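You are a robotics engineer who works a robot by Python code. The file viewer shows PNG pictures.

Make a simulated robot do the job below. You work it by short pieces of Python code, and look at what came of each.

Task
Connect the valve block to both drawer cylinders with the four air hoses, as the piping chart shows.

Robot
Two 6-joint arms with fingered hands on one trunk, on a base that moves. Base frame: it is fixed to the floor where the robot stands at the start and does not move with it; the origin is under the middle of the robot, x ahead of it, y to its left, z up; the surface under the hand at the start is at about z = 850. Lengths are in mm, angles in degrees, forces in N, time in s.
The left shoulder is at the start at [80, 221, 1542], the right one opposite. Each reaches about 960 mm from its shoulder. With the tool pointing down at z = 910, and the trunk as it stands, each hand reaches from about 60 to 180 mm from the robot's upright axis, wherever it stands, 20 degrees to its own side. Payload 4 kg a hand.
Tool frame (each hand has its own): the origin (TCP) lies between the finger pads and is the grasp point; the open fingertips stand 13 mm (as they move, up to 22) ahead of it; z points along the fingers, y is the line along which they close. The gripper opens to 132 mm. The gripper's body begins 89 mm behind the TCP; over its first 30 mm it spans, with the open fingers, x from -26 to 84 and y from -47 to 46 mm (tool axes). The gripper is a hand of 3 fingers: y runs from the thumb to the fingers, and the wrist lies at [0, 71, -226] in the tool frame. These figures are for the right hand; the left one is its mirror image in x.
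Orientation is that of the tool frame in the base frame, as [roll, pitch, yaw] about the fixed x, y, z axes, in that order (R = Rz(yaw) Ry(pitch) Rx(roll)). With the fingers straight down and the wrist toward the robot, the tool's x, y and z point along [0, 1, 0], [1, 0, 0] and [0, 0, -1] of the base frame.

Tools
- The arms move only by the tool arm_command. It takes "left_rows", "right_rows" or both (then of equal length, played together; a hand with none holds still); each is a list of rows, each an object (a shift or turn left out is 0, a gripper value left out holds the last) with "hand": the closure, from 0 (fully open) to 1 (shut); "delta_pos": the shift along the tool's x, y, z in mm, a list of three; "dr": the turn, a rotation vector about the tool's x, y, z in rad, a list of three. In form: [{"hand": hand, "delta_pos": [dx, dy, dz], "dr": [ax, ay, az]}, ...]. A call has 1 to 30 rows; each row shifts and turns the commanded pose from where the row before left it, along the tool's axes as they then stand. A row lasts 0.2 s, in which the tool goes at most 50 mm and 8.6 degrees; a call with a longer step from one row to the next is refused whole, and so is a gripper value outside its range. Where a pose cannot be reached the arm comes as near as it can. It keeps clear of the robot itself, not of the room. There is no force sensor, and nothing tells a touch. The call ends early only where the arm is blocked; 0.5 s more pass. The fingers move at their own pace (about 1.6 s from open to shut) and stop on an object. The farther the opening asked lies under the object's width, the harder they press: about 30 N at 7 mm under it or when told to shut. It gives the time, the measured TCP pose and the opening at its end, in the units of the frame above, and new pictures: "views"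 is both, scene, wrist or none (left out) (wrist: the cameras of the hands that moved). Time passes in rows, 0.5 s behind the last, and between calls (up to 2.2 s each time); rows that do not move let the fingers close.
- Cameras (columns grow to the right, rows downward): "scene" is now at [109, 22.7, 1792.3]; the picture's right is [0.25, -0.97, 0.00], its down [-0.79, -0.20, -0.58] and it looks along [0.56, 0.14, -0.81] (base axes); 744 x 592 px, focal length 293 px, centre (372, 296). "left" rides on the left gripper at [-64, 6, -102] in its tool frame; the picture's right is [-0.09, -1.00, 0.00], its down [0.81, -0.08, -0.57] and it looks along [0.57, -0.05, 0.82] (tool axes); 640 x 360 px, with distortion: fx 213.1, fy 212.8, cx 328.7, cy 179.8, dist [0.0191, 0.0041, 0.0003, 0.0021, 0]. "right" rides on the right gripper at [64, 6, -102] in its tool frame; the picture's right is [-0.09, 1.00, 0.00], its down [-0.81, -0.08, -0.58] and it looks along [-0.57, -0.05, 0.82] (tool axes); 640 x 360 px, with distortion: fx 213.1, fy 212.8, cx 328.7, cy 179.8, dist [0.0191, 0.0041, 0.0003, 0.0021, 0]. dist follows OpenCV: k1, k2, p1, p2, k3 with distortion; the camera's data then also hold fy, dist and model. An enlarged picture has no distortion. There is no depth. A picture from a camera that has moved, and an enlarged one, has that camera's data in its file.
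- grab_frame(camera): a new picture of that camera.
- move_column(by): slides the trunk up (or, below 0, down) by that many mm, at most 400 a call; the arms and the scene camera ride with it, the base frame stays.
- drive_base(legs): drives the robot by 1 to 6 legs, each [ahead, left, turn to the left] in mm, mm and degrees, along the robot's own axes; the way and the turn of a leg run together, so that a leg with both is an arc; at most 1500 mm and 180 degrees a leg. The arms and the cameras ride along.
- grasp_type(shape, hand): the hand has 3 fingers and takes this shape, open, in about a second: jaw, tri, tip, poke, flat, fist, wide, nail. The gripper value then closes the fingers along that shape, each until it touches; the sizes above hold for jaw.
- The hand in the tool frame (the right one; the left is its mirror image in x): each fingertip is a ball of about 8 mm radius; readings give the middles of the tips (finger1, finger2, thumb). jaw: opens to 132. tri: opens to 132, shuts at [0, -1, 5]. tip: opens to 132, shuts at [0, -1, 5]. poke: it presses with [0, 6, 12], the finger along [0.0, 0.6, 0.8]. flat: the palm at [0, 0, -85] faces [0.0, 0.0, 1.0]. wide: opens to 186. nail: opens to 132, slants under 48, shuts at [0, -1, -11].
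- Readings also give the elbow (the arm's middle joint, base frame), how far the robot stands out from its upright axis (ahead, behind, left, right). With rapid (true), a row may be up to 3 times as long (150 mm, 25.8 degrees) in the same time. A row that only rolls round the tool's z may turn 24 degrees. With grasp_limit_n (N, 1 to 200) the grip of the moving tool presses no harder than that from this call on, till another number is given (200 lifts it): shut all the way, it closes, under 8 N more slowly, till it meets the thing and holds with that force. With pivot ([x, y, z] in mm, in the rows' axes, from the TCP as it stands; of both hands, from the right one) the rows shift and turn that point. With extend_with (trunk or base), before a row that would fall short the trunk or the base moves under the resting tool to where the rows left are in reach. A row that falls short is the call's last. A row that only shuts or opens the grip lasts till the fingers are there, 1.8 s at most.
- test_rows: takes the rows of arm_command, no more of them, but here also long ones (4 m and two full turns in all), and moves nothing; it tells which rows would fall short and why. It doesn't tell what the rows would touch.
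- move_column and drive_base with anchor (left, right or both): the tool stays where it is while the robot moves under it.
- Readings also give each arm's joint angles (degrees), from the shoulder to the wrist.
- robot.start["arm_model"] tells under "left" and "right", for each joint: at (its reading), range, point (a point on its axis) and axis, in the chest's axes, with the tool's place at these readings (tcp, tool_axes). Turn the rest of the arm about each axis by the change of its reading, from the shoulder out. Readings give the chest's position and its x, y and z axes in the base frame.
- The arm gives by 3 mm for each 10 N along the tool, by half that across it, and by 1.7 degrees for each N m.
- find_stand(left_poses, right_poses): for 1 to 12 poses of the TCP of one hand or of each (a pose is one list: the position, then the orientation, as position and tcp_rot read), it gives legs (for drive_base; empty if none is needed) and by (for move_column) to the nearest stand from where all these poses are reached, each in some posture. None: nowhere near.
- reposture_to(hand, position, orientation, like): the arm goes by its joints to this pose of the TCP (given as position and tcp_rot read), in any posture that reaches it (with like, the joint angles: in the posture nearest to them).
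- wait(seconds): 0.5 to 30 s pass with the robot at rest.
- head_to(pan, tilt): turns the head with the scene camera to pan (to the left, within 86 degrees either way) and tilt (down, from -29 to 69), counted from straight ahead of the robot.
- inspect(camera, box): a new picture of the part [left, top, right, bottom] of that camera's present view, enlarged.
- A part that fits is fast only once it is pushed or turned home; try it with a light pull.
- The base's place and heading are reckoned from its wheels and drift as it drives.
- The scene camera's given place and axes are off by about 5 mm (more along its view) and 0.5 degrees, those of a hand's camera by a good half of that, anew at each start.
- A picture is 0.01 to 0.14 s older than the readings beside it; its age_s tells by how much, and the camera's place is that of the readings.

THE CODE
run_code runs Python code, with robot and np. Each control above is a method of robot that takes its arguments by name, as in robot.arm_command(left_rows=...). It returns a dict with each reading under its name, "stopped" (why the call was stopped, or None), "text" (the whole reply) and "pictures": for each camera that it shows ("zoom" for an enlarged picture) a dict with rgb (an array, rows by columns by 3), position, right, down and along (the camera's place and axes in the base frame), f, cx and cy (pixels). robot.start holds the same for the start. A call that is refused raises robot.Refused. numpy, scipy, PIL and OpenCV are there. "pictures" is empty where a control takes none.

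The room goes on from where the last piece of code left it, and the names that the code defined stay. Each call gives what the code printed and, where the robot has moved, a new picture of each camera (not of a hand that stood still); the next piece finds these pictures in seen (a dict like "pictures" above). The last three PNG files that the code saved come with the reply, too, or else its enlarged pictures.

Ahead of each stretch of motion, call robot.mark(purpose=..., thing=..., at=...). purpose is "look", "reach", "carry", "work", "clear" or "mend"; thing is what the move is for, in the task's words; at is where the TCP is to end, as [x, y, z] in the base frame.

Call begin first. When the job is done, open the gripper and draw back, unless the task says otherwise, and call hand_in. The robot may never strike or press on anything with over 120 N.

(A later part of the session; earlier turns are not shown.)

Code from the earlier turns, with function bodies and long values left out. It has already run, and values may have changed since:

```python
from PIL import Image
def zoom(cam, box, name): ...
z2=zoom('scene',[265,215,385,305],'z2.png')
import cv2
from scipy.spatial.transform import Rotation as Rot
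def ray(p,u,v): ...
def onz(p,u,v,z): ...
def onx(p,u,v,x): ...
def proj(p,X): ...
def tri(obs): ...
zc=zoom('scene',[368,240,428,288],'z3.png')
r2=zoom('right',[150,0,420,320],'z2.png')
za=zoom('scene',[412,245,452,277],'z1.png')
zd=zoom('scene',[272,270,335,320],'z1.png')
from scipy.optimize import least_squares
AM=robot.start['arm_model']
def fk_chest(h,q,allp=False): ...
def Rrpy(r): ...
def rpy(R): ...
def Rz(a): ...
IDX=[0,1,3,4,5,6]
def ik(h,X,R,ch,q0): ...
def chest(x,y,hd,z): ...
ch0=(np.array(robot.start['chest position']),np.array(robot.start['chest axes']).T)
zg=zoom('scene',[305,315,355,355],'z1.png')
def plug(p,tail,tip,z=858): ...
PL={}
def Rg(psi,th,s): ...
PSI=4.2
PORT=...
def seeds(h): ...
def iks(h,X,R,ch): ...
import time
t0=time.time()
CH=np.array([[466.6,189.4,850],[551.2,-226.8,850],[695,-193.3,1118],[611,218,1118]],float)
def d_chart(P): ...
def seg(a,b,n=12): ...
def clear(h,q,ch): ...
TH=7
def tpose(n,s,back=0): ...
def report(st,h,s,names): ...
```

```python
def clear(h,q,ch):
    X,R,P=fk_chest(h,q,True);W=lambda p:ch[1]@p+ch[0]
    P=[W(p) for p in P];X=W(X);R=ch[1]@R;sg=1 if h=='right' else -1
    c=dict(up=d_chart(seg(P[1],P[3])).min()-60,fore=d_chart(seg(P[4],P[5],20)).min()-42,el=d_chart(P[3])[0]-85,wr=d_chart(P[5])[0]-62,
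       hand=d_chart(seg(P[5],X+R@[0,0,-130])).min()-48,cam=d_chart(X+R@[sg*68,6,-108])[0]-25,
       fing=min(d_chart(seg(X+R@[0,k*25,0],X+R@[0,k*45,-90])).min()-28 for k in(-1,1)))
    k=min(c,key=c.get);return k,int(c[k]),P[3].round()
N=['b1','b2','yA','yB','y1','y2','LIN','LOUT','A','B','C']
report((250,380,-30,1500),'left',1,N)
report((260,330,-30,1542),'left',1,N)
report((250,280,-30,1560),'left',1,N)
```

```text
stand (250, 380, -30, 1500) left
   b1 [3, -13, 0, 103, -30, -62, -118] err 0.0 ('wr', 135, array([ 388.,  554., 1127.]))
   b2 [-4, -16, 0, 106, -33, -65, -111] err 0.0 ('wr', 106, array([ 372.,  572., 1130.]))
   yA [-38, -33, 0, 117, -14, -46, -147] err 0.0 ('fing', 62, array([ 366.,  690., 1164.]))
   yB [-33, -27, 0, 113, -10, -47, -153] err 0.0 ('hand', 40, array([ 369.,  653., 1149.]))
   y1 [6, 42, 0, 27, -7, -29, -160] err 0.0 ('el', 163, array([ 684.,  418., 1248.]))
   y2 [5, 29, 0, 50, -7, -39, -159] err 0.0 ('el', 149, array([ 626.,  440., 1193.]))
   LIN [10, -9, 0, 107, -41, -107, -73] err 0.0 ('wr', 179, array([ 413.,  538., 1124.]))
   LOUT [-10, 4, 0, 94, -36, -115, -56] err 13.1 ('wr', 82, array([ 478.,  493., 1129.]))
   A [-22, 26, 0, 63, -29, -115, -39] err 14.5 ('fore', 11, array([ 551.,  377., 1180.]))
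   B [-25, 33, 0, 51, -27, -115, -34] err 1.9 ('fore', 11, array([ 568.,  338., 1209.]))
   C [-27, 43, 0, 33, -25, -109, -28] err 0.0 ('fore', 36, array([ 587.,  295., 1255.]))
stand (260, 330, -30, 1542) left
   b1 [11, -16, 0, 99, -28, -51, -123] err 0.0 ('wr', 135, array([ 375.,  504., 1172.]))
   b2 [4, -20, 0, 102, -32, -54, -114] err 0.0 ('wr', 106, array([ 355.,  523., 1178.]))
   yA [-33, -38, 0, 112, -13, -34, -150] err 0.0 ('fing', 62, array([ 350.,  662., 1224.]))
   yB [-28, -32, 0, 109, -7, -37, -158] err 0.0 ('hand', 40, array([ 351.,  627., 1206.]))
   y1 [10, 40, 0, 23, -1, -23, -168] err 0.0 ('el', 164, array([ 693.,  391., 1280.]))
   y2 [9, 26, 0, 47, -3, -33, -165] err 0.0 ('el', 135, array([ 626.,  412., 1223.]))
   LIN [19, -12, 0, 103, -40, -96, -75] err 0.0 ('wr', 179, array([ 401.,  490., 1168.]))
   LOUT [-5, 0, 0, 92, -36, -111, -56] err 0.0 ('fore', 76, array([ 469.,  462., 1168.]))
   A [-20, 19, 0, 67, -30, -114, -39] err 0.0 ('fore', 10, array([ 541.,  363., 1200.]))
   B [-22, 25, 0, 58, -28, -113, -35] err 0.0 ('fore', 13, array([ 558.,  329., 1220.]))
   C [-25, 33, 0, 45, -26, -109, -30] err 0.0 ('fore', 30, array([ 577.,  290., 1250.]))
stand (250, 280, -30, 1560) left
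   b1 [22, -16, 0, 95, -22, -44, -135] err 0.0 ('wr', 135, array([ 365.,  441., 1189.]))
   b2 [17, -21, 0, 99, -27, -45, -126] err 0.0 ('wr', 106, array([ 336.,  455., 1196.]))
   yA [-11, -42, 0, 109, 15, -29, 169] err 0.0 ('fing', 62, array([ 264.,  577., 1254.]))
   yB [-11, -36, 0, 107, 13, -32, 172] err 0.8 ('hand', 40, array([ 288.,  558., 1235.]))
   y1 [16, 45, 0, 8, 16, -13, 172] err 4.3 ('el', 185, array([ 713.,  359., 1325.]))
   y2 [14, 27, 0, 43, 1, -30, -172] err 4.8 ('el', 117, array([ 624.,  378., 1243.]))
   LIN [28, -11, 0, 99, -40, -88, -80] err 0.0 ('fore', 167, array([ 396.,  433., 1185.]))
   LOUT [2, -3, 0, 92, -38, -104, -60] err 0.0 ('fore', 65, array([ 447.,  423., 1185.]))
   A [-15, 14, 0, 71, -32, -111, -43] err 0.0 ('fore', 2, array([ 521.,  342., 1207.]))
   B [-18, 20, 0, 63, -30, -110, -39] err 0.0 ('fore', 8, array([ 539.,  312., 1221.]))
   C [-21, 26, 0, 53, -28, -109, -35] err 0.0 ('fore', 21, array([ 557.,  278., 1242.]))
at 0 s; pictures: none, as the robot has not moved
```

```python
N=['b1','b2','yA','yB','LIN','LOUT','A','B']
report((210,340,-30,1530),'left',1,N)
report((230,330,-30,1565),'left',1,N)
report((170,320,-30,1520),'left',1,N)
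report((190,380,-30,1460),'left',1,N)
```

```text
stand (210, 340, -30, 1530) left
   b1 [12, -9, 0, 95, -26, -53, -126] err 0.0 ('wr', 135, array([ 369.,  499., 1154.]))
   b2 [7, -13, 0, 98, -30, -56, -119] err 0.0 ('wr', 106, array([ 344.,  512., 1157.]))
   yA [-20, -33, 0, 112, 1, -38, -172] err 3.0 ('fing', 60, array([ 277.,  626., 1196.]))
   yB [-19, -27, 0, 109, 1, -41, -172] err 4.1 ('hand', 37, array([ 299.,  597., 1180.]))
   LIN [19, -4, 0, 98, -41, -98, -76] err 0.0 ('wr', 179, array([ 400.,  490., 1154.]))
   LOUT [-2, 7, 0, 85, -37, -110, -58] err 0.0 ('fore', 71, array([ 459.,  448., 1163.]))
   A [-16, 26, 0, 58, -31, -111, -41] err 0.0 ('fore', 7, array([ 528.,  348., 1212.]))
   B [-19, 33, 0, 46, -29, -108, -36] err 0.0 ('fore', 20, array([ 546.,  312., 1240.]))
stand (230, 330, -30, 1565) left
   b1 [13, -11, 0, 90, -28, -47, -123] err 0.0 ('wr', 135, array([ 376.,  493., 1190.]))
   b2 [7, -15, 0, 94, -32, -50, -115] err 0.0 ('wr', 106, array([ 352.,  507., 1194.]))
   yA [-22, -34, 0, 106, 1, -31, -170] err 0.0 ('fing', 62, array([ 298.,  624., 1234.]))
   yB [-20, -29, 0, 103, 2, -34, -172] err 0.2 ('hand', 40, array([ 316.,  595., 1218.]))
   LIN [20, -7, 0, 95, -40, -93, -73] err 0.0 ('wr', 179, array([ 402.,  484., 1189.]))
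   LOUT [-3, 4, 0, 83, -36, -106, -55] err 0.0 ('fore', 73, array([ 463.,  448., 1195.]))
   A [-17, 24, 0, 56, -30, -108, -38] err 0.0 ('fore', 21, array([ 536.,  346., 1238.]))
   B [-20, 31, 0, 44, -28, -105, -33] err 0.0 ('fore', 34, array([ 556.,  309., 1265.]))
stand (170, 320, -30, 1520) left
   b1 [17, -4, 0, 92, -23, -53, -133] err 0.0 ('wr', 135, array([ 359.,  470., 1144.]))
   b2 [13, -9, 0, 96, -26, -55, -127] err 0.0 ('wr', 106, array([ 330.,  478., 1144.]))
   yA [-3, -31, 0, 112, 18, -44, 164] err 0.0 ('fing', 62, array([ 215.,  561., 1180.]))
   yB [-5, -25, 0, 109, 15, -45, 168] err 0.0 ('hand', 40, array([ 248.,  545., 1165.]))
   LIN [23, 1, 0, 94, -41, -96, -80] err 0.0 ('fore', 177, array([ 396.,  466., 1147.]))
   LOUT [2, 11, 0, 82, -38, -107, -63] err 0.0 ('fore', 63, array([ 444.,  423., 1160.]))
   A [-12, 29, 0, 55, -33, -109, -45] err 0.0 ('fore', 0, array([ 509.,  329., 1212.]))
   B [-15, 36, 0, 43, -31, -106, -40] err 0.0 ('fore', 17, array([ 529.,  295., 1241.]))
stand (190, 380, -30, 1460) left
   b1 [7, -5, 0, 102, -26, -66, -127] err 0.0 ('wr', 135, array([ 374.,  530., 1084.]))
   b2 [2, -9, 0, 106, -29, -69, -121] err 0.0 ('wr', 106, array([ 352.,  542., 1084.]))
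   yA [-22, -29, 0, 121, 1, -52, -170] err 0.0 ('fing', 62, array([ 279.,  647., 1113.]))
   yB [-20, -22, 0, 117, 1, -54, -171] err 0.0 ('hand', 40, array([ 301.,  615., 1099.]))
   LIN [13, 1, 0, 104, -42, -110, -80] err 0.0 ('wr', 179, array([ 411.,  520., 1087.]))
   LOUT [-5, 11, 0, 90, -39, -115, -63] err 15.9 ('fore', 77, array([ 460.,  470., 1101.]))
   A [-17, 33, 0, 57, -32, -115, -44] err 12.6 ('fore', -4, array([ 530.,  357., 1169.]))
   B [-20, 41, 0, 45, -30, -114, -39] err 0.0 ('fore', 0, array([ 545.,  323., 1201.]))
at 0 s; pictures: none, as the robot has not moved
```

```python
ST={'r':robot.start}
def cur(h):
    r=ST['r'];return np.array(r[h+'_position'],float),Rrpy(r[h+'_tcp_rot'])
def curq(h): return np.array(ST['r'][h+'_joint angles'],float)
def curch():
    r=ST['r'];return np.array(r['chest position'],float),np.array(r['chest axes'],float).T
def show(r,hs=('left','right')):
    ST['r']=r
    print('t',r['time_s'],'stopped',r['stopped'],'base',r['robot x, y, heading'],'chest',r['chest position'])
    for h in hs: print(' ',h,r[h+'_position'],r[h+'_tcp_rot'],'w',r[h+'_gripper_width'],'q',r[h+'_joint angles'],'tips',r[h+'_fingertips'])
    return r
def to_rows(poses,hand=None):
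    rows=[]
    for i in range(1,len(poses)):
        (X0,R0),(X1,R1)=poses[i-1],poses[i]
        row={'delta_pos':[float(a) for a in R0.T@(X1-X0)],'dr':[float(a) for a in Rot.from_matrix(R0.T@R1).as_rotvec()]}
        if hand is not None:
            hv=hand[i-1] if hasattr(hand,'__len__') else hand
            if hv is not None: row['hand']=float(hv)
        rows.append(row)
    return rows
def resample(dense,n=None,vmax=44,wmax=8.0,ease=True):
    # dense list of poses -> n rows, eased at both ends
    c=[0]
    for (X0,R0),(X1,R1) in zip(dense[:-1],dense[1:]):
        c.append(c[-1]+max(np.linalg.norm(X1-X0)/vmax,np.degrees(Rot.from_matrix(R0.T@R1).magnitude())/wmax,1e-9))
    c=np.array(c);T=c[-1]
    if n is None: n=int(np.ceil(T+(1.8 if ease else 0)))
    w=np.ones(n)
    if ease and n>=4: w[0]=w[-1]=.35;w[1]=w[-2]=.75
    elif ease and n==3: w[0]=w[-1]=.6
    s=np.r_[0,np.cumsum(w)]/w.sum()*T;out=[]
    for si in s:
        i=min(np.searchsorted(c,si,side='right')-1,len(dense)-2);f=(si-c[i])/(c[i+1]-c[i])
        (X0,R0),(X1,R1)=dense[i],dense[i+1]
        out.append((X0+(X1-X0)*f,R0@Rot.from_rotvec(Rot.from_matrix(R0.T@R1).as_rotvec()*f).as_matrix()))
    return out
from scipy.interpolate import BSpline
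def bez(P,t):
    P=np.array(P,float);k=min(len(P)-1,2 if len(P)>4 else 3)
    kn=np.r_[np.zeros(k),np.linspace(0,1,len(P)-k+1),np.ones(k)]
    return BSpline(kn,P,k)(t)
def curve(P,R0,R1,r0=0.,r1=1.,m=120):
    rv=Rot.from_matrix(R1@R0.T).as_rotvec();out=[]
    for t in np.linspace(0,1,m):
        u=np.clip((t-r0)/(r1-r0),0,1)
        out.append((bez(P,t),Rot.from_rotvec(rv*u).as_matrix()@R0))
    return out
def jcurve(h,Q,ch=None,m=120):
    ch=ch or curch();X0,R0=cur(h);x,r=fk_chest(h,Q[0]);dX=X0-(ch[1]@x+ch[0]);dR=R0@(ch[1]@r).T
    out=[]
    for t in np.linspace(0,1,m):
        x,r=fk_chest(h,bez(Q,t));out.append((ch[1]@x+ch[0]+dX,dR@ch[1]@r))
    return out
def check(h,poses,ch=None,q=None,every=2):
    ch=ch or curch();q=curq(h) if q is None else q
    for i,(X,R) in enumerate(poses):
        q,e=ik(h,X,R,ch,q)
        if i%every==0 or e>1 or i==len(poses)-1: print(i,X.round(),np.round(q).astype(int).tolist(),'e',round(e,1),clear(h,q,ch)[:2])
    return q
S1=(240,345,-30,1562)
# left: hover over b1 as seen from the stand S1
Xb,Rb=tpose('b1',1);Xh=Xb+np.array([0,0,190.])-20*Rz(PL['b1'][1])[:,0]
qL,e=ik('left',Xh,Rb,chest(*S1),[10,0,0,90,-25,-50,-125]);print(qL,e)
qR,e=ik('right',np.array([470,-340,1230.]),Rg(60,7,-1),chest(0,0,0,1562),[10,0,0,120,-20,-70,-140]);print(qR,e)
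chn=(curch()[0]+[0,0,20],curch()[1])
q0=curq('right');qa=q0+[0,14,0,4,0,0,0]
dR=jcurve('right',[q0,qa,qa*.6+qR*.4+[8,8,0,10,0,0,0],qR]);dL=jcurve('left',[curq('left'),qL])
print(len(resample(dR)),len(resample(dL)))
pR=resample(dR,28);pL=resample(dL,28)
up=lambda P,z:[(X+[0,0,z],R) for X,R in P]
check('right',up(pR,20),chn);check('left',up(pL,20),chn,every=4)
```

```text
[  12.6  -14.3    0.   125.8  -21.2  -77.  -137.8] 2.1680987901422498e-13
[  18.9    9.9    0.   134.    -2.1 -103.6 -167.6] 5.215319077222561e-12
27 19
0 [ 682.  -59. 1127.] [-14, 70, 0, 6, 10, -115, 15] e 2.5 ('fing', -13)
1 [ 690.  -57. 1138.] [-14, 71, 0, 7, 10, -115, 15] e 2.5 ('fing', -8)
2 [ 709.  -54. 1160.] [-13, 72, 0, 8, 10, -115, 14] e 2.7 ('fing', 15)
3 [ 736.  -53. 1189.] [-13, 73, 0, 11, 9, -115, 11] e 3.2 ('fing', 51)
4 [ 764.  -55. 1216.] [-12, 75, 0, 12, 9, -113, 6] e 3.8 ('fing', 87)
5 [ 790.  -61. 1242.] [-10, 77, 0, 12, 8, -110, 0] e 3.8 ('fing', 121)
6 [ 812.  -70. 1263.] [-9, 79, 0, 12, 8, -107, -6] e 2.7 ('fing', 149)
8 [ 839.  -91. 1297.] [-5, 75, 0, 25, 7, -108, -20] e 0.0 ('fing', 189)
10 [ 848. -117. 1319.] [-2, 69, 0, 39, 6, -109, -34] e 0.0 ('fing', 208)
12 [ 839. -144. 1330.] [1, 63, 0, 52, 5, -108, -49] e 0.0 ('fing', 210)
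14 [ 816. -172. 1330.] [4, 57, 0, 64, 4, -108, -65] e 0.0 ('fing', 197)
16 [ 780. -200. 1321.] [6, 50, 0, 75, 3, -107, -80] e 0.0 ('fing', 177)
18 [ 735. -227. 1305.] [9, 44, 0, 86, 2, -107, -96] e 0.0 ('fing', 157)
20 [ 684. -254. 1285.] [11, 37, 0, 97, 1, -106, -112] e 0.0 ('fing', 145)
22 [ 628. -279. 1264.] [13, 29, 0, 108, 0, -105, -128] e 0.0 ('fing', 151)
24 [ 569. -304. 1245.] [15, 22, 0, 118, -1, -104, -143] e 0.0 ('fing', 177)
26 [ 508. -326. 1231.] [17, 14, 0, 128, -2, -104, -159] e 0.0 ('fing', 218)
28 [ 475. -338. 1227.] [18, 10, 0, 133, -3, -103, -167] e 0.0 ('fing', 245)
0 [ 407.  799. 1196.] [56, 68, 0, 23, -35, -112, -63] e 0.0 ('el', 470)
4 [ 456.  753. 1149.] [51, 57, 0, 38, -34, -109, -73] e 0.0 ('el', 406)
8 [ 500.  679. 1097.] [44, 44, 0, 54, -32, -104, -84] e 0.0 ('el', 346)
12 [ 520.  596. 1057.] [38, 32, 0, 69, -30, -99, -95] e 0.0 ('fore', 312)
16 [ 517.  512. 1032.] [31, 20, 0, 83, -28, -93, -107] e 0.0 ('fing', 252)
20 [ 493.  434. 1023.] [25, 8, 0, 98, -25, -87, -118] e 0.0 ('fing', 184)
24 [ 454.  367. 1031.] [18, -4, 0, 113, -23, -81, -129] e 0.0 ('fing', 147)
28 [ 417.  325. 1051.] [13, -13, 0, 124, -21, -77, -138] e 0.0 ('fing', 153)
at 0 s; pictures: none, as the robot has not moved
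```

```python
qR,e=ik('right',np.array([540,-330,1230.]),Rg(40,10,-1),chest(0,0,0,1562),[10,0,0,120,-20,-70,-140]);print(qR,e)
qa=q0+[0,7,0,8,0,2,0]
dR=jcurve('right',[q0,qa,qa*.5+qR*.5+[3,0,0,8,0,0,0],qR]);dL=jcurve('left',[curq('left'),qL])
n=max(len(resample(dR)),len(resample(dL)))-1;print(n)
pR=resample(dR,n);pL=resample(dL,n)
check('right',up(pR,20),chn,every=2)
rowsR=to_rows(pR);rowsL=to_rows(pL,np.linspace(0,0.78,n))
t=robot.test_rows(left_rows=rowsL,right_rows=rowsR);print(t['text'])
```

```text
[  11.8   16.8    0.   123.1  -17.5 -101.6 -147.8] 6.820191118465587e-13
22
0 [ 682.  -59. 1127.] [-14, 70, 0, 6, 10, -115, 15] e 2.5 ('fing', -13)
1 [ 692.  -56. 1137.] [-14, 71, 0, 8, 10, -115, 15] e 2.6 ('fing', -9)
2 [ 718.  -53. 1157.] [-13, 70, 0, 12, 9, -115, 12] e 3.2 ('fing', 15)
3 [ 751.  -54. 1177.] [-12, 72, 0, 12, 8, -111, 6] e 4.0 ('fing', 50)
4 [ 776.  -58. 1193.] [-11, 74, 0, 12, 7, -107, -1] e 3.5 ('fing', 77)
5 [ 796.  -64. 1205.] [-10, 74, 0, 12, 5, -104, -8] e 1.6 ('fing', 99)
6 [ 810.  -73. 1216.] [-8, 70, 0, 22, 4, -106, -16] e 0.0 ('fing', 116)
8 [ 823.  -96. 1233.] [-6, 62, 0, 39, 2, -107, -32] e 0.0 ('fing', 132)
10 [ 815. -124. 1244.] [-3, 56, 0, 54, -1, -106, -49] e 0.0 ('fing', 132)
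12 [ 791. -156. 1247.] [0, 49, 0, 67, -4, -106, -66] e 0.0 ('fing', 118)
14 [ 752. -191. 1245.] [3, 42, 0, 80, -7, -105, -84] e 0.0 ('fing', 99)
16 [ 702. -228. 1238.] [5, 35, 0, 93, -10, -104, -102] e 0.0 ('fing', 94)
18 [ 644. -268. 1231.] [8, 28, 0, 105, -13, -103, -119] e 0.0 ('fing', 114)
20 [ 581. -307. 1227.] [10, 21, 0, 116, -16, -102, -137] e 0.0 ('fing', 163)
22 [ 545. -328. 1227.] [11, 17, 0, 122, -18, -101, -147] e 0.0 ('fing', 200)
every row is in reach
left fingertips at the last pose, as now bent (base frame): [[362.0, 269.0, 1027.0], [381.0, 255.0, 1030.0], [459.0, 383.0, 1028.0]]
right fingertips at the last pose, as now bent (base frame): [[484.0, -281.0, 1200.0], [503.0, -266.0, 1204.0], [589.0, -388.0, 1203.0]]
at 0 s; pictures: scene
```

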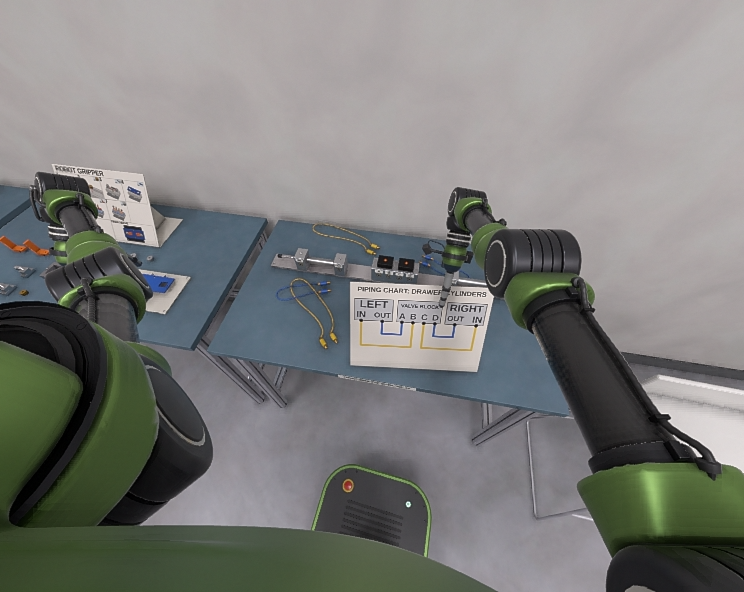

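```python
robot.mark(purpose='reach',thing='near blue air hose plug',at=[772,410,1065])
show(robot.move_column(by=35))
r=show(robot.arm_command(left_rows=rowsL,right_rows=rowsR,views='none'))
print(r['text'])
```

```text
t 1.2 stopped None base [1.7, -1.7, 0.2] chest [6.2, 3.8, 1574.1]
  left [405.8, 798.2, 1211.5] [-179.8, 0.2, 90.0] w 131.9 q [55.7, 63.6, 0.0, 32.5, -36.2, -116.2, -66.3] tips [[-12.2, 74.5, 5.0], [11.3, 74.1, 4.6], [0.0, -75.6, 3.8]]
  right [681.3, -58.9, 1140.7] [-179.5, 0.2, 90.0] w 132.1 q [-13.4, 73.1, 0.0, 0.5, 9.3, -112.8, 14.0] tips [[11.8, 74.3, 4.5], [-11.9, 74.7, 5.1], [0.5, -75.3, 4.2]]
t 7.0 stopped None base [1.7, -1.7, 0.2] chest [3.0, -0.1, 1577.4]
  left [412.7, 322.6, 1067.9] [179.7, -6.9, -35.9] w 30.6 q [12.9, -14.6, 0.0, 125.7, -21.2, -76.7, -137.8] tips [[-12.1, 22.2, 4.4], [12.8, 21.9, 4.9], [-0.4, -24.0, 4.0]]
  right [541.0, -330.0, 1240.8] [179.9, 9.7, -139.9] w 132.1 q [11.8, 16.4, 0.0, 123.4, -17.5, -101.4, -147.7] tips [[11.8, 74.3, 4.5], [-11.9, 74.7, 5.1], [0.5, -75.3, 4.2]]
time_s: 7.0
left_position: [412.7, 322.6, 1067.9]
left_tcp_rot: [179.7, -6.9, -35.9]
left_gripper_width: 30.6
left_shape: jaw
left_fingertips: [[-12.1, 22.2, 4.4], [12.8, 21.9, 4.9], [-0.4, -24.0, 4.0]]
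left_joint angles: [12.9, -14.6, 0.0, 125.7, -21.2, -76.7, -137.8]
left_elbow: [23.4, 206.7, 1204.8]
right_position: [541.0, -330.0, 1240.8]
right_tcp_rot: [179.9, 9.7, -139.9]
right_gripper_width: 132.1
right_shape: jaw
right_fingertips: [[11.8, 74.3, 4.5], [-11.9, 74.7, 5.1], [0.5, -75.3, 4.2]]
right_joint angles: [11.8, 16.4, 0.0, 123.4, -17.5, -101.4, -147.7]
right_elbow: [219.6, -250.0, 1230.8]
left joints allow a turn about the tool's z of: [20.0, -60.0]
right joints allow a turn about the tool's z of: [30.0, -30.0]
trunk travel left (down, up): [-829.0, 11.0]
robot x, y, heading: [1.7, -1.7, 0.2]
stands out: [605.0, 290.0, 386.0, 403.0]
chest position: [3.0, -0.1, 1577.4]
chest axes: [[1.0, 0.0, -0.0018], [0.0, 1.0, 0.0001], [0.0018, -0.0001, 1.0]]
head pan, tilt: [14.5, 54.1]
at 7 s; pictures: scene, right, left
```

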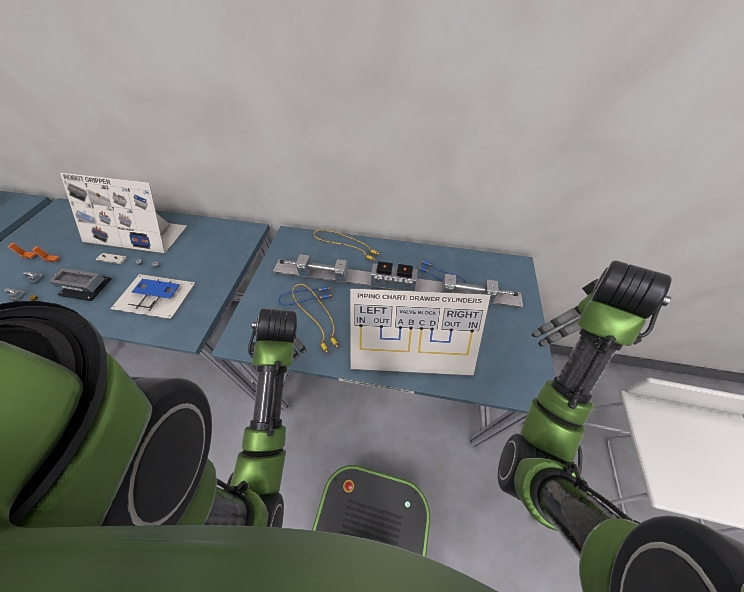

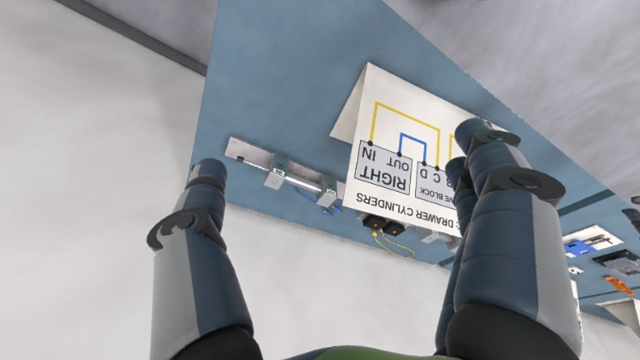

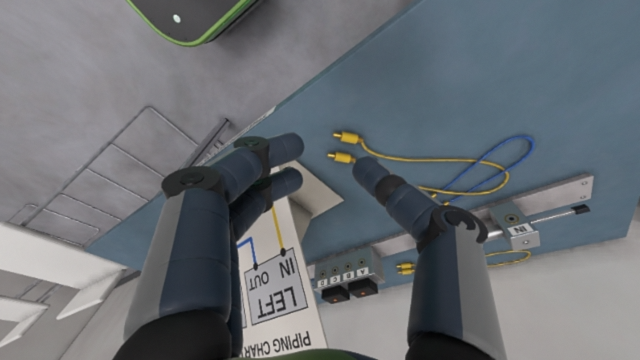

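```python
def zoom(cam, box, name=None):
    r=robot.inspect(camera=cam, box=[int(round(b)) for b in box])
    p=dict(r['pictures']['zoom'])
    if name: Image.fromarray(p['rgb']).save(name)
    if cam!='scene': p['X'],p['R']=cur(cam)
    p['cam']=cam
    return p
def zat(cam,P,half,name=None,pic=None):
    pic=pic or robot.grab_frame(camera=cam)['pictures'][cam]
    u,v=proj(pic,P);H,W=pic['rgb'].shape[:2];hw=half;hh=half*H/W
    u=np.clip(u,hw,W-hw);v=np.clip(v,hh,H-hh)
    return zoom(cam,[u-hw,v-hh,u+hw,v+hh],name)
P1=dict(seen)
a1=zoom('left',[150,110,500,307],'z1.png')
a2=zoom('left',[290,235,420,308],'z2.png')
a3=zoom('scene',[430,255,530,335],'z3.png')
a4=zoom('scene',[365,250,425,298])
a5=zoom('left',[470,190,580,252])
a6=zoom('left',[300,115,410,177])
a7=zoom('scene',[305,320,355,360])
```

```text
at 7 s; pictures: z1.png, z2.png, z3.png
```

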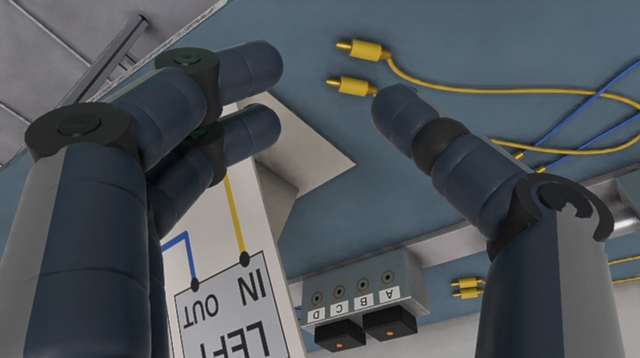

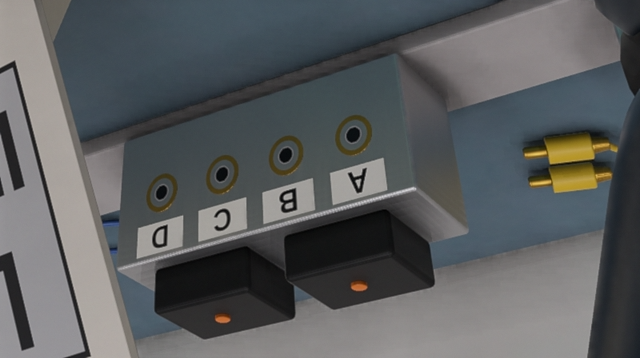

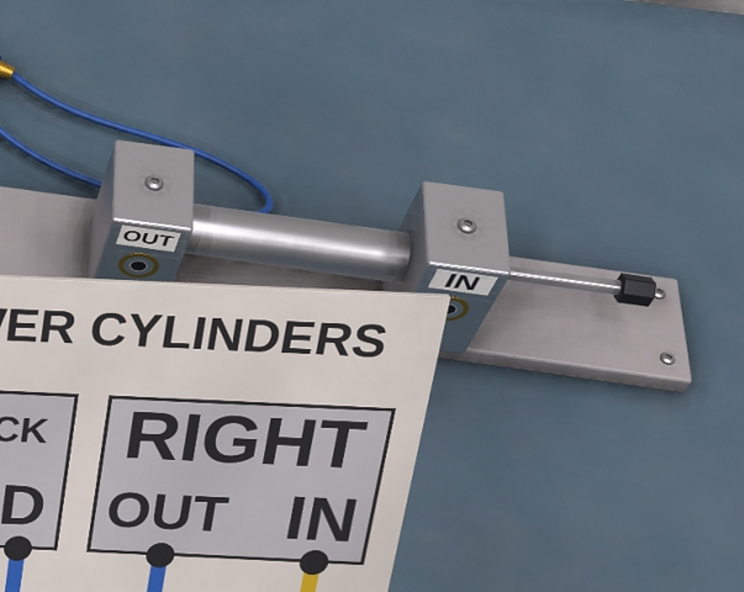

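```python
def toolray(p,u,v):
    o,d=ray(p,u,v);return p['R'].T@(o-p['X']),p['R'].T@d
def ontx(p,u,v,x):
    o,d=toolray(p,u,v);return o+d*(x-o[0])/d[0]
print('cam in tool',a1['R'].T@(a1['position']-a1['X']))
for n,(u,v,x) in dict(f_tip=(256,67,-12),f_dip=(184,60,-21),f_pip=(76,127,-24),f2tip=(257,128,12),th_tip=(399,112,0),th_dip=(440,150,0),th_pip=(565,202,-13)).items(): print(n,ontx(a1,u,v,x))
ptsA={'A':((134,437),(353,134)),'B':((259,454),(285,155)),'C':((384,472),(222,174)),'D':((511,489),(162,192)),'btnA':((218,248),(358,287)),'btnC':((477,284),(222,319)),'topL':((48,354),(413,188)),'topR':((617,429),(118,269)),'botL':((45,497),(397,54)),'solL':((115,289),(390,256))}
for n,(a,b) in ptsA.items(): print(n,tri([(zc,*a),(a2,*b)]))
print('yA tip',tri([(zg,321,494),(a1,337,46)]),'yB tip',tri([(zg,474,409),(a1,327,84)]))
print('base corner',onz(a1,356,165,850))
print(onz(a3,138,266,907),onz(a3,451,309,907))
```

```text
cam in tool [ -64.7    5.4 -101.9]
f_tip [-12.   21.8   2. ]
f_dip [-21.   36.5 -15.2]
f_pip [-24.   43.7 -48.8]
f2tip [12.  22.2  4.8]
th_tip [  0.  -23.3   2.6]
th_dip [  0.  -32.1 -15.9]
th_pip [-13.  -46.4 -47.2]
A (array([822.4, 176.1, 905.4]), [5.9, 5.9])
B (array([825.1, 136.3, 905.8]), [5.9, 5.9])
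C (array([828.2,  97. , 905.5]), [5.7, 5.7])
D (array([831.8,  57.3, 905. ]), [5.6, 5.6])
btnA (array([854.6, 158. , 964. ]), [6.3, 6.3])
btnC (array([860.4,  78.6, 963.6]), [5.9, 5.9])
topL (array([821.3, 203.7, 938.9]), [5.8, 5.8])
topR (array([835.7,  28.7, 938.4]), [5.6, 5.6])
botL (array([820.1, 205. , 869.9]), [5.1, 5.1])
solL (array([831.5, 184.9, 962.7]), [6.2, 6.2])
yA tip (array([493.4, 281.3, 874.1]), [1.5, 1.5]) yB tip (array([523.1, 254. , 873.4]), [1.6, 1.6])
base corner [651.8 215.2 850. ]
[847.5 -98.7 907. ] [ 860.1 -259.9  907. ]
at 7 s; pictures: none, as the robot has not moved
```

```python
robot.mark(purpose='reach',thing='near blue air hose plug',at=[770,412,1068])
r=show(robot.drive_base(legs=[[152,398,-30.2]]))
print(r['stands out'])
```

```text
t 10.5 stopped None base [245.2, 341.2, -30.6] chest [245.9, 338.8, 1577.1]
  left [763.6, 408.3, 1068.8] [179.7, -6.9, -66.6] w 30.6 q [12.9, -14.6, 0.0, 125.8, -21.2, -76.8, -137.9] tips [[-12.1, 22.2, 4.4], [12.8, 21.9, 4.9], [-0.4, -24.0, 4.0]]
  right [540.7, -218.8, 1242.2] [179.9, 9.9, -170.7] w 132.1 q [11.9, 16.4, 0.0, 123.4, -17.5, -101.4, -147.7] tips [[11.8, 74.3, 4.5], [-11.9, 74.7, 5.1], [0.5, -75.3, 4.2]]
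[604.0, 290.0, 386.0, 404.0]
at 11 s; pictures: scene, right, left
```

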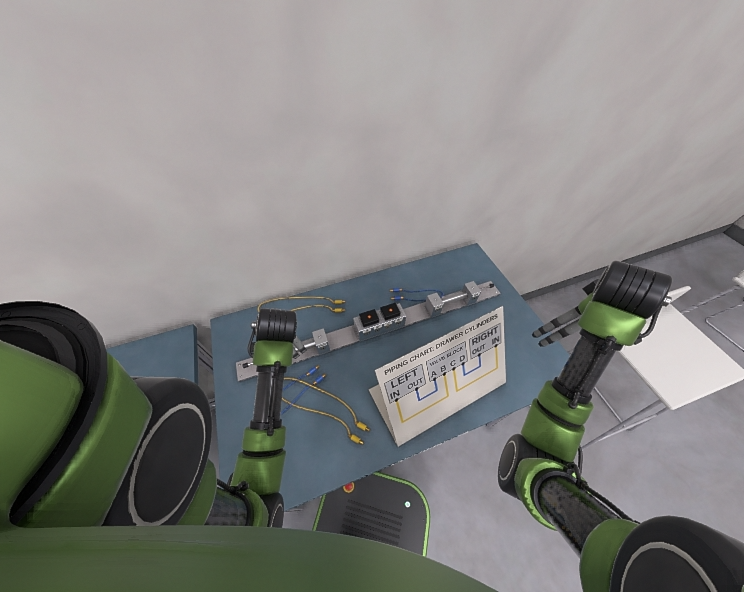

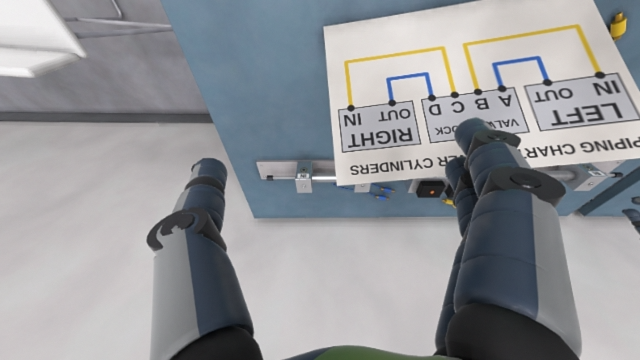

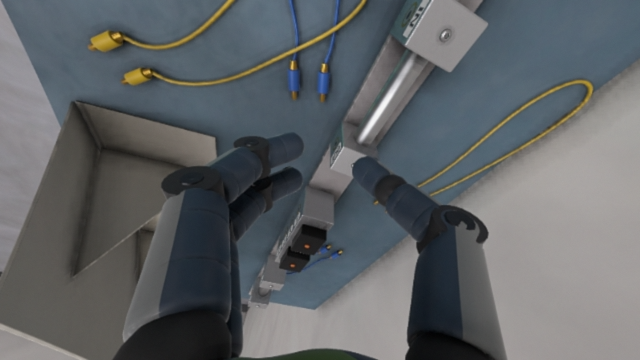

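```python
b1=zoom('left',[262,48,369,108],'z1.png')
b2=zoom('left',[310,0,500,190],'z2.png')
b3=zoom('scene',[285,320,345,395],'z3.png')
b4=zoom('left',[70,15,177,95])
b5=zoom('scene',[345,295,410,345])
b6=zoom('scene',[335,412,385,452])
```

```text
at 11 s; pictures: z1.png, z2.png, z3.png
```

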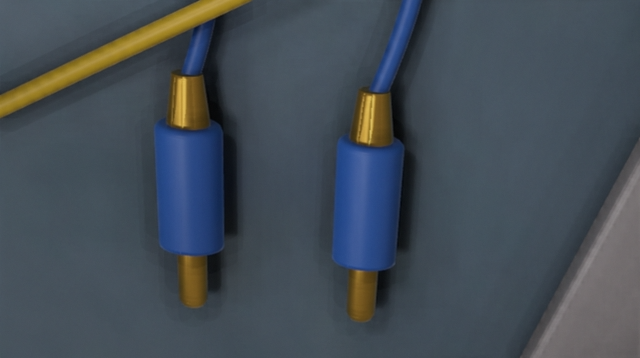

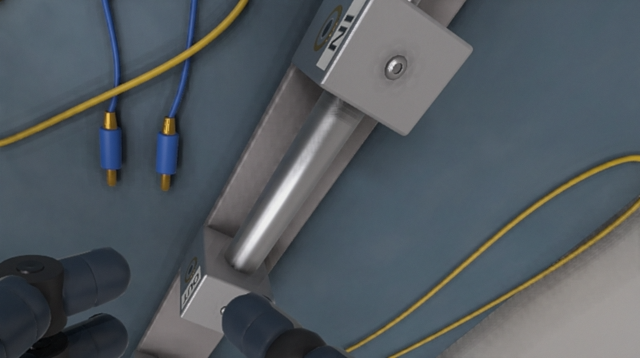

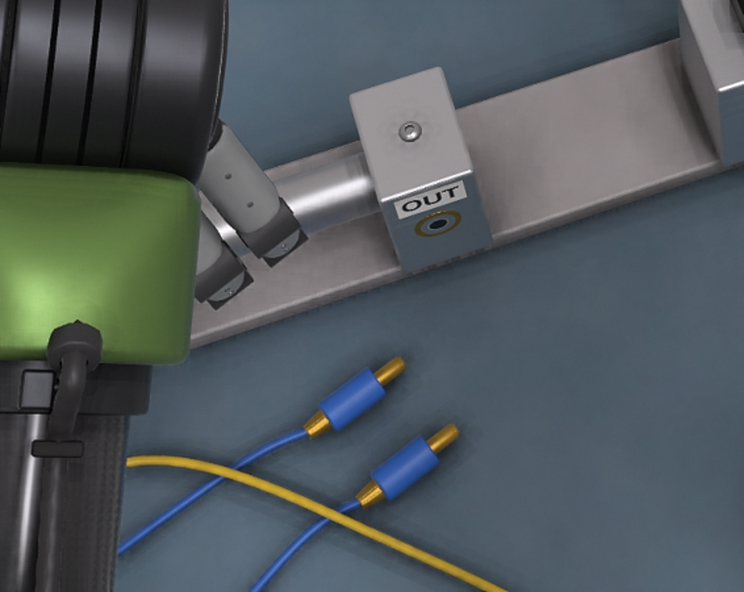

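```python
print('b1 tip',tri([(b1,361,320),(b3,402,361)]),'tail',tri([(b1,376,92),(b3,308,432)]))
print('b2 tip',tri([(b1,193,306),(b3,456,429)]),'tail',tri([(b1,188,73),(b3,360,501)]))
print('LOUT',tri([(b2,190,270),(b3,437,223)]))
for z in (858,863,868):
    print(z,plug(b1,(376,92),(361,320),z),plug(b1,(188,73),(193,306),z))
print('barrel',onz(b2,341,105,905),onz(b2,243,258,905),onz(b2,322,95,905),onz(b2,226,252,905))
print('LIN',onz(b2,328,28,905),'top',[onz(b2,u,v,938) for u,v in [(321,85),(405,135),(473,48)]])
print('plate edge',onz(b2,292,66,868),onz(b2,205,226,868))
```

```text
b1 tip (array([772.6, 369.5, 875.6]), [0.6, 0.6]) tail (array([752.9, 412.9, 875.8]), [0.3, 0.3])
b2 tip (array([737.8, 352.7, 872.4]), [0.1, 0.1]) tail (array([718.2, 396.9, 873.1]), [0.3, 0.3])
LOUT (array([810.4, 341.5, 915.6]), [2.4, 2.4])
858 (array([764.2, 387.2, 858. ]), np.float64(-66.1238843058268), np.float64(49.72214894613781)) (array([727.3, 371. , 858. ]), np.float64(-66.20095902856956), np.float64(50.10789801452261))
863 (array([763.8, 388.4, 863. ]), np.float64(-66.12388430582675), np.float64(48.904350443734224)) (array([727.5, 372.4, 863. ]), np.float64(-66.20095902856953), np.float64(49.28375495507324))
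868 (array([763.3, 389.5, 868. ]), np.float64(-66.12388430582672), np.float64(48.08655194133069)) (array([727.7, 373.8, 868. ]), np.float64(-66.20095902856961), np.float64(48.45961189562378))
barrel [831.2 471.  905. ] [839.5 364.4 905. ] [818.6 469.6 905. ] [826.2 362.5 905. ]
LIN [801.1 493.4 905. ] top [array([803.9, 473.4, 938. ]), array([855.9, 477.2, 938. ]), array([853.2, 516.9, 938. ])]
plate edge [805.2 471.6 868. ] [813.5 357.2 868. ]
at 11 s; pictures: none, as the robot has not moved
```

```python
HAND={'left':0.78,'right':0.0}
def go(h,dense,hand=None,n=None,vmax=44,wmax=8.0,ease=True,chk=False,test=False,**kw):
    P=resample(dense,n,vmax,wmax,ease);m=len(P)-1
    hv=None
    if hand is not None:
        hv=hand if hasattr(hand,'__len__') else np.linspace(HAND[h],hand,m+1)[1:]
    rows=to_rows(P,hv)
    if chk: check(h,P)
    if test:
        print(m,robot.test_rows(**{h+'_rows':rows})['text']);return rows
    for i in range(0,m,30):
        r=robot.arm_command(**{h+'_rows':rows[i:i+30]},views='none',**kw);show(r,(h,))
        if r['stopped']: print(r['text']);break
    if hv is not None: HAND[h]=float(hv[-1])
    return r
def line(h,X,R=None):
    X0,R0=cur(h);return curve([X0,np.array(X,float)],R0,R0 if R is None else R,m=20)
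def fdir(psi): return Rz(psi)[:,0]
psi=-66.1;Xt=np.array([763.8,388.4,935])-6*fdir(psi)
robot.mark(purpose='reach',thing='near blue air hose plug',at=Xt.tolist())
go('left',line('left',Xt,Rg(psi,TH,1)),hand=0.82)
c1=zat('left',[763.8,388.4,865],110,'z1.png')
```

```text
t 12.1 stopped None base [245.2, 341.1, -30.6] chest [246.6, 339.3, 1576.5]
  left [760.3, 393.9, 934.2] [179.9, -7.0, -66.1] w 24.3 q [9.8, -15.7, 0.0, 104.1, -27.3, -57.0, -124.2] tips [[-11.9, 20.0, 4.6], [11.6, 20.1, 4.4], [0.1, -21.2, 4.1]]
at 12 s; pictures: scene, left, z1.png
```

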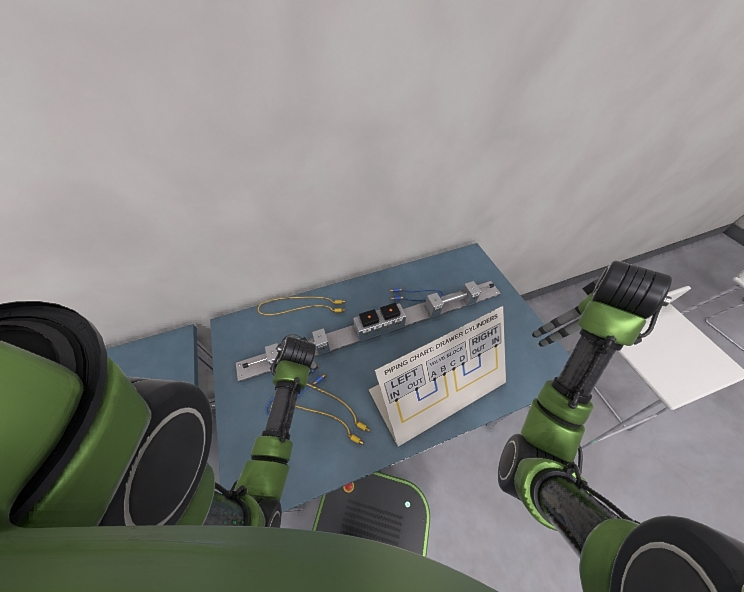

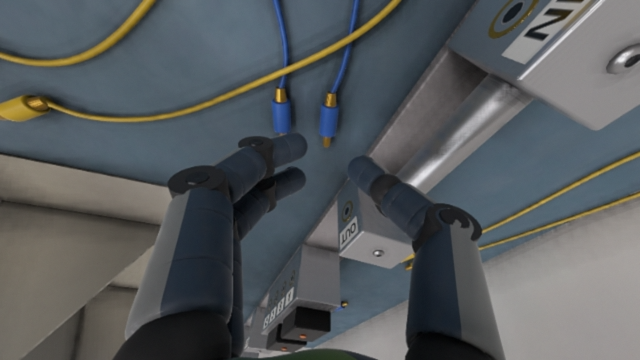

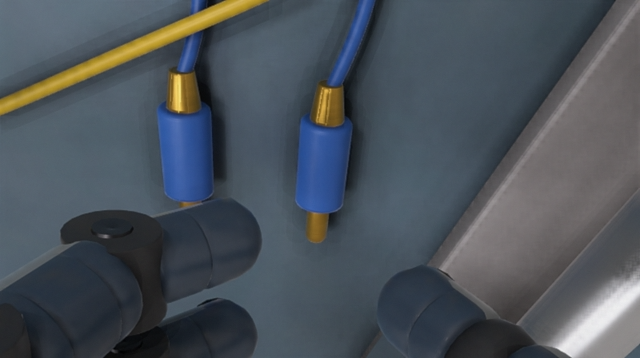

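```python
c2=zat('left',[763.8,388.4,865],62,'z1.png')
c3=zoom('left',[470,0,577,60],'z2.png')
c4=zoom('left',[300,185,407,245],'z3.png')
print('tail',tri([(b1,376,92),(c1,331,85)]),'tip',tri([(b1,361,320),(c1,317,241)]))
print('tail2',tri([(b1,188,73),(c1,182,71)]))
```

```text
tail (array([755.7, 407. , 849.1]), [0.3, 0.3]) tip (array([776. , 361.6, 852.7]), [0.5, 0.5])
tail2 (array([717.6, 389.8, 848.2]), [0.1, 0.1])
at 12 s; pictures: z1.png, z2.png, z3.png
```

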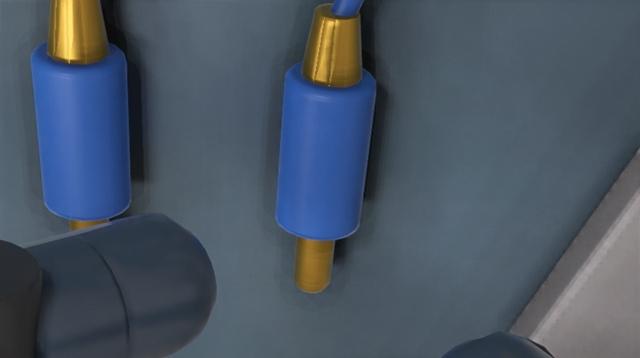

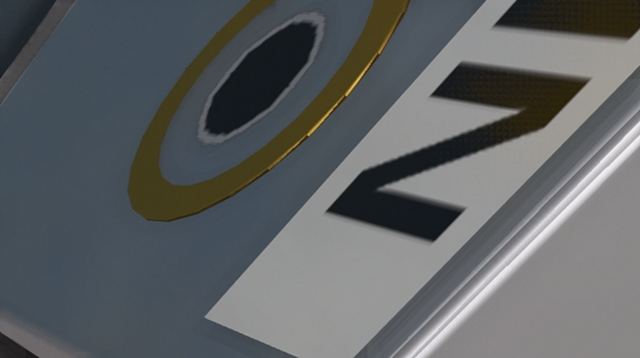

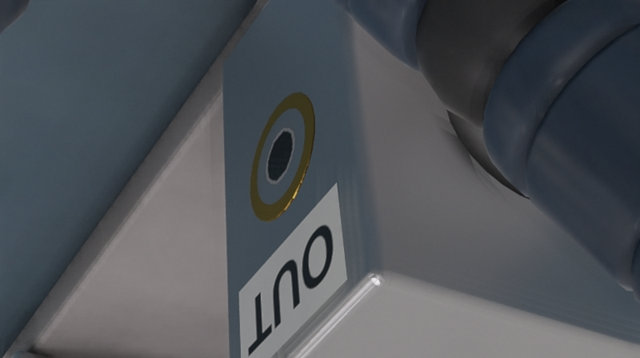

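```python
from scipy.ndimage import map_coordinates, gaussian_filter, gaussian_filter1d
def projN(p,X):
    X=np.atleast_2d(X)-np.array(p['position']);z=X@p['along']
    return np.c_[X@p['right']/z*p['f']+p['cx'],X@p['down']/z*p['f']+p['cy']]
def feat(p,kind):
    key='F'+kind
    if key not in p:
        a=p['rgb'].astype(float);R,G,B=a[...,0],a[...,1],a[...,2]
        F={'blue':B-0.5*(R+G)+0.5*(B-G),'yel':0.5*(R+G)-B,'dark':-(R+G+B)/3}[kind]
        p[key]=gaussian_filter(F,0.8)
    return p[key]
def find_edges(p,uv,nrm,kind,w,thr=2.0):
    F=feat(p,kind);s=np.arange(-w-2,w+2.01,0.25)
    xs=uv[:,0,None]+nrm[:,0,None]*s-0.5;ys=uv[:,1,None]+nrm[:,1,None]*s-0.5
    prof=map_coordinates(F,[ys,xs],order=1,mode='nearest')
    g=-gaussian_filter1d(prof,3,axis=1,order=1)*4
    g[:,:8]=0;g[:,-8:]=0
    i=g.argmax(1);ok=(g.max(1)>thr)&(i>8)&(i<len(s)-9)
    H,W=F.shape;ok&=(uv[:,0]>3)&(uv[:,0]<W-3)&(uv[:,1]>3)&(uv[:,1]<H-3)
    off=np.array([ (g[k,max(j-4,0):j+5].clip(0)@s[max(j-4,0):j+5])/(g[k,max(j-4,0):j+5].clip(0).sum()+1e-9) for k,j in enumerate(i)])
    return uv+nrm*off[:,None],ok
DIM=dict(r=7.5,L=26.,rs=3.25,Ls=14.)
def axis_of(yaw,pit):
    y,p=np.radians([yaw,pit]);return np.array([np.cos(y)*np.cos(p),np.sin(y)*np.cos(p),np.sin(p)])
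def plug_pts(p,C,a,D,col,parts='bfrst'):
    # C: centre of the body; returns 3D outline points, outward 3D directions, kinds
    v=np.array(p['position'])-C;va=v@a;e1=v-va*a;dist=np.linalg.norm(e1);e1/=dist;e2=np.cross(a,e1)
    P=[];N=[];K=[];r,L,rs,Ls=D['r'],D['L'],D['rs'],D['Ls'];fl=0.9
    def side(rad,ss,k):
        c=rad/dist
        for sg in(-1,1):
            n=e1*c+sg*e2*np.sqrt(1-c*c)
            for s in ss: P.append(C+a*s+rad*n);N.append(n);K.append(k)
    def rim(s,sga,rad,f,angs,k):
        for an in np.radians(angs):
            n=e1*np.cos(an)+e2*np.sin(an);c0=C+a*(s-sga*f)+n*(rad-f)
            w=np.array(p['position'])-c0;m=n*(w@a)-a*(w@n);m/=np.linalg.norm(m)
            if m@(n+sga*a)<0: m=-m
            P.append(c0+f*m);N.append(m);K.append(k)
    if 'b' in parts: side(r,np.linspace(-L/2+2,L/2-2,16),col)
    behind=va<0
    A1=[-72,-60,-50,-40,40,50,60,72] if col=='yel' else np.linspace(-72,72,13);A2=[108,118,128,-108,-118,-128]
    if 'f' in parts: rim(L/2,1,r,fl,A1 if va<L/2 else A2,col)
    if 'r' in parts: rim(-L/2,-1,r,fl,A2 if va<-L/2 else A1,col)
    hid=max(0,(L/2-va)/dist*r)
    if 's' in parts: side(rs,np.linspace(L/2+min(hid+1,9),L/2+Ls-2.5,8),'yel')
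    if 't' in parts: rim(L/2+Ls,1,rs,1.2,np.linspace(-55,55,7) if va<L/2+Ls else np.linspace(125,235,7),'yel')
    return np.array(P),np.array(N),K
def edge_fit(pics,model,x0,prior=None,ws=(14,8,4,3),verbose=True):
    x=np.array(x0,float)
    for w in ws:
        obs=[]
        for j,p in enumerate(pics):
            P,N,K=model(p,x,j);uv=projN(p,P);n2=projN(p,P+0.1*N)-uv;n2/=np.linalg.norm(n2,axis=1)[:,None]
            # normal of the outline in the picture
            T=np.cross(N,P-np.array(p['position']));T/=np.linalg.norm(T,axis=1)[:,None]
            t2=projN(p,P+0.1*T)-uv;t2/=np.linalg.norm(t2,axis=1)[:,None];nn=np.c_[t2[:,1],-t2[:,0]];nn*=np.sign((nn*n2).sum(1))[:,None]
            E=np.zeros_like(uv);ok=np.zeros(len(uv),bool);K=np.array(K)
            for k in set(K):
                m=K==k;E[m],ok[m]=find_edges(p,uv[m],nn[m],k,w)
            obs.append((E,nn,ok))
        def f(x):
            out=[]
            for j,(p,(E,nn,ok)) in enumerate(zip(pics,obs)):
                out.append((((projN(p,model(p,x,j)[0])-E)*nn).sum(1))[ok])
            if prior is not None: out.append(prior(x))
            return np.concatenate(out)
        s=least_squares(f,x,loss='soft_l1' if w>5 else 'cauchy',f_scale=1.0 if w>5 else 0.6,diff_step=None,x_scale=1.0);x=s.x
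    if verbose: print('edges',[int(o[2].sum()) for o in obs],'of',[len(o[2]) for o in obs],'med res',round(float(np.median(np.abs(s.fun))),2))
    for j,p in enumerate(pics): p.setdefault('ov',[]).append(projN(p,model(p,x,j)[0]))
    return x
def overlay(p,name,k=2,crop=True):
    im=cv2.resize(p['rgb'],None,fx=k,fy=k,interpolation=cv2.INTER_CUBIC)
    for uv in p.get('ov',[]):
        for u,v in uv: cv2.circle(im,(int(u*k),int(v*k)),1,(255,0,0),-1)
    Image.fromarray(im).save(name);p['ov']=[]
def fit_plug(p,C0,yaw,col,pit=0,D=None,parts='bfrst',fixpit=None,ws=(14,8,4,3)):
    D=D or DIM
    pr=(lambda x:np.array([(x[4]-pit)/fixpit])) if fixpit else None
    return edge_fit([p],lambda p,x,j:plug_pts(p,x[:3],axis_of(x[3],x[4]),D,col,parts),np.r_[C0,yaw,pit],pr,ws)
np.set_printoptions(precision=2,suppress=True)
res=[]
for p,(t0,t1) in ((b1,((376,92),(361,320))),(c2,((339,14),(312,290)))):
    C0,yaw,_=plug(p,t0,t1,858)
    m=lambda p,x,j:plug_pts(p,x[:3],axis_of(x[3],0),dict(r=x[4],L=26.,rs=x[5],Ls=x[6]),'blue')
    x=edge_fit([p],lambda p,x,j:plug_pts(p,np.r_[x[:2],858],axis_of(x[2],0),dict(r=x[3],L=x[4],rs=x[5],Ls=x[6]),'blue'),np.r_[C0[:2],yaw,7.5,26,3.25,14])
    print(x,p['position'])
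overlay(b1,'z1.png');overlay(c2,'z2.png')
```

```text
edges [74] of [74] med res 0.02
[763.59 387.74 -65.95   7.37  25.86   3.21  13.46] [ 729.1  476.4 1162. ]
edges [74] of [74] med res 0.02
[763.42 389.31 -66.04   7.31  25.59   3.18  13.16] [ 724.7  462.6 1026.5]
at 12 s; pictures: z1.png, z2.png
```

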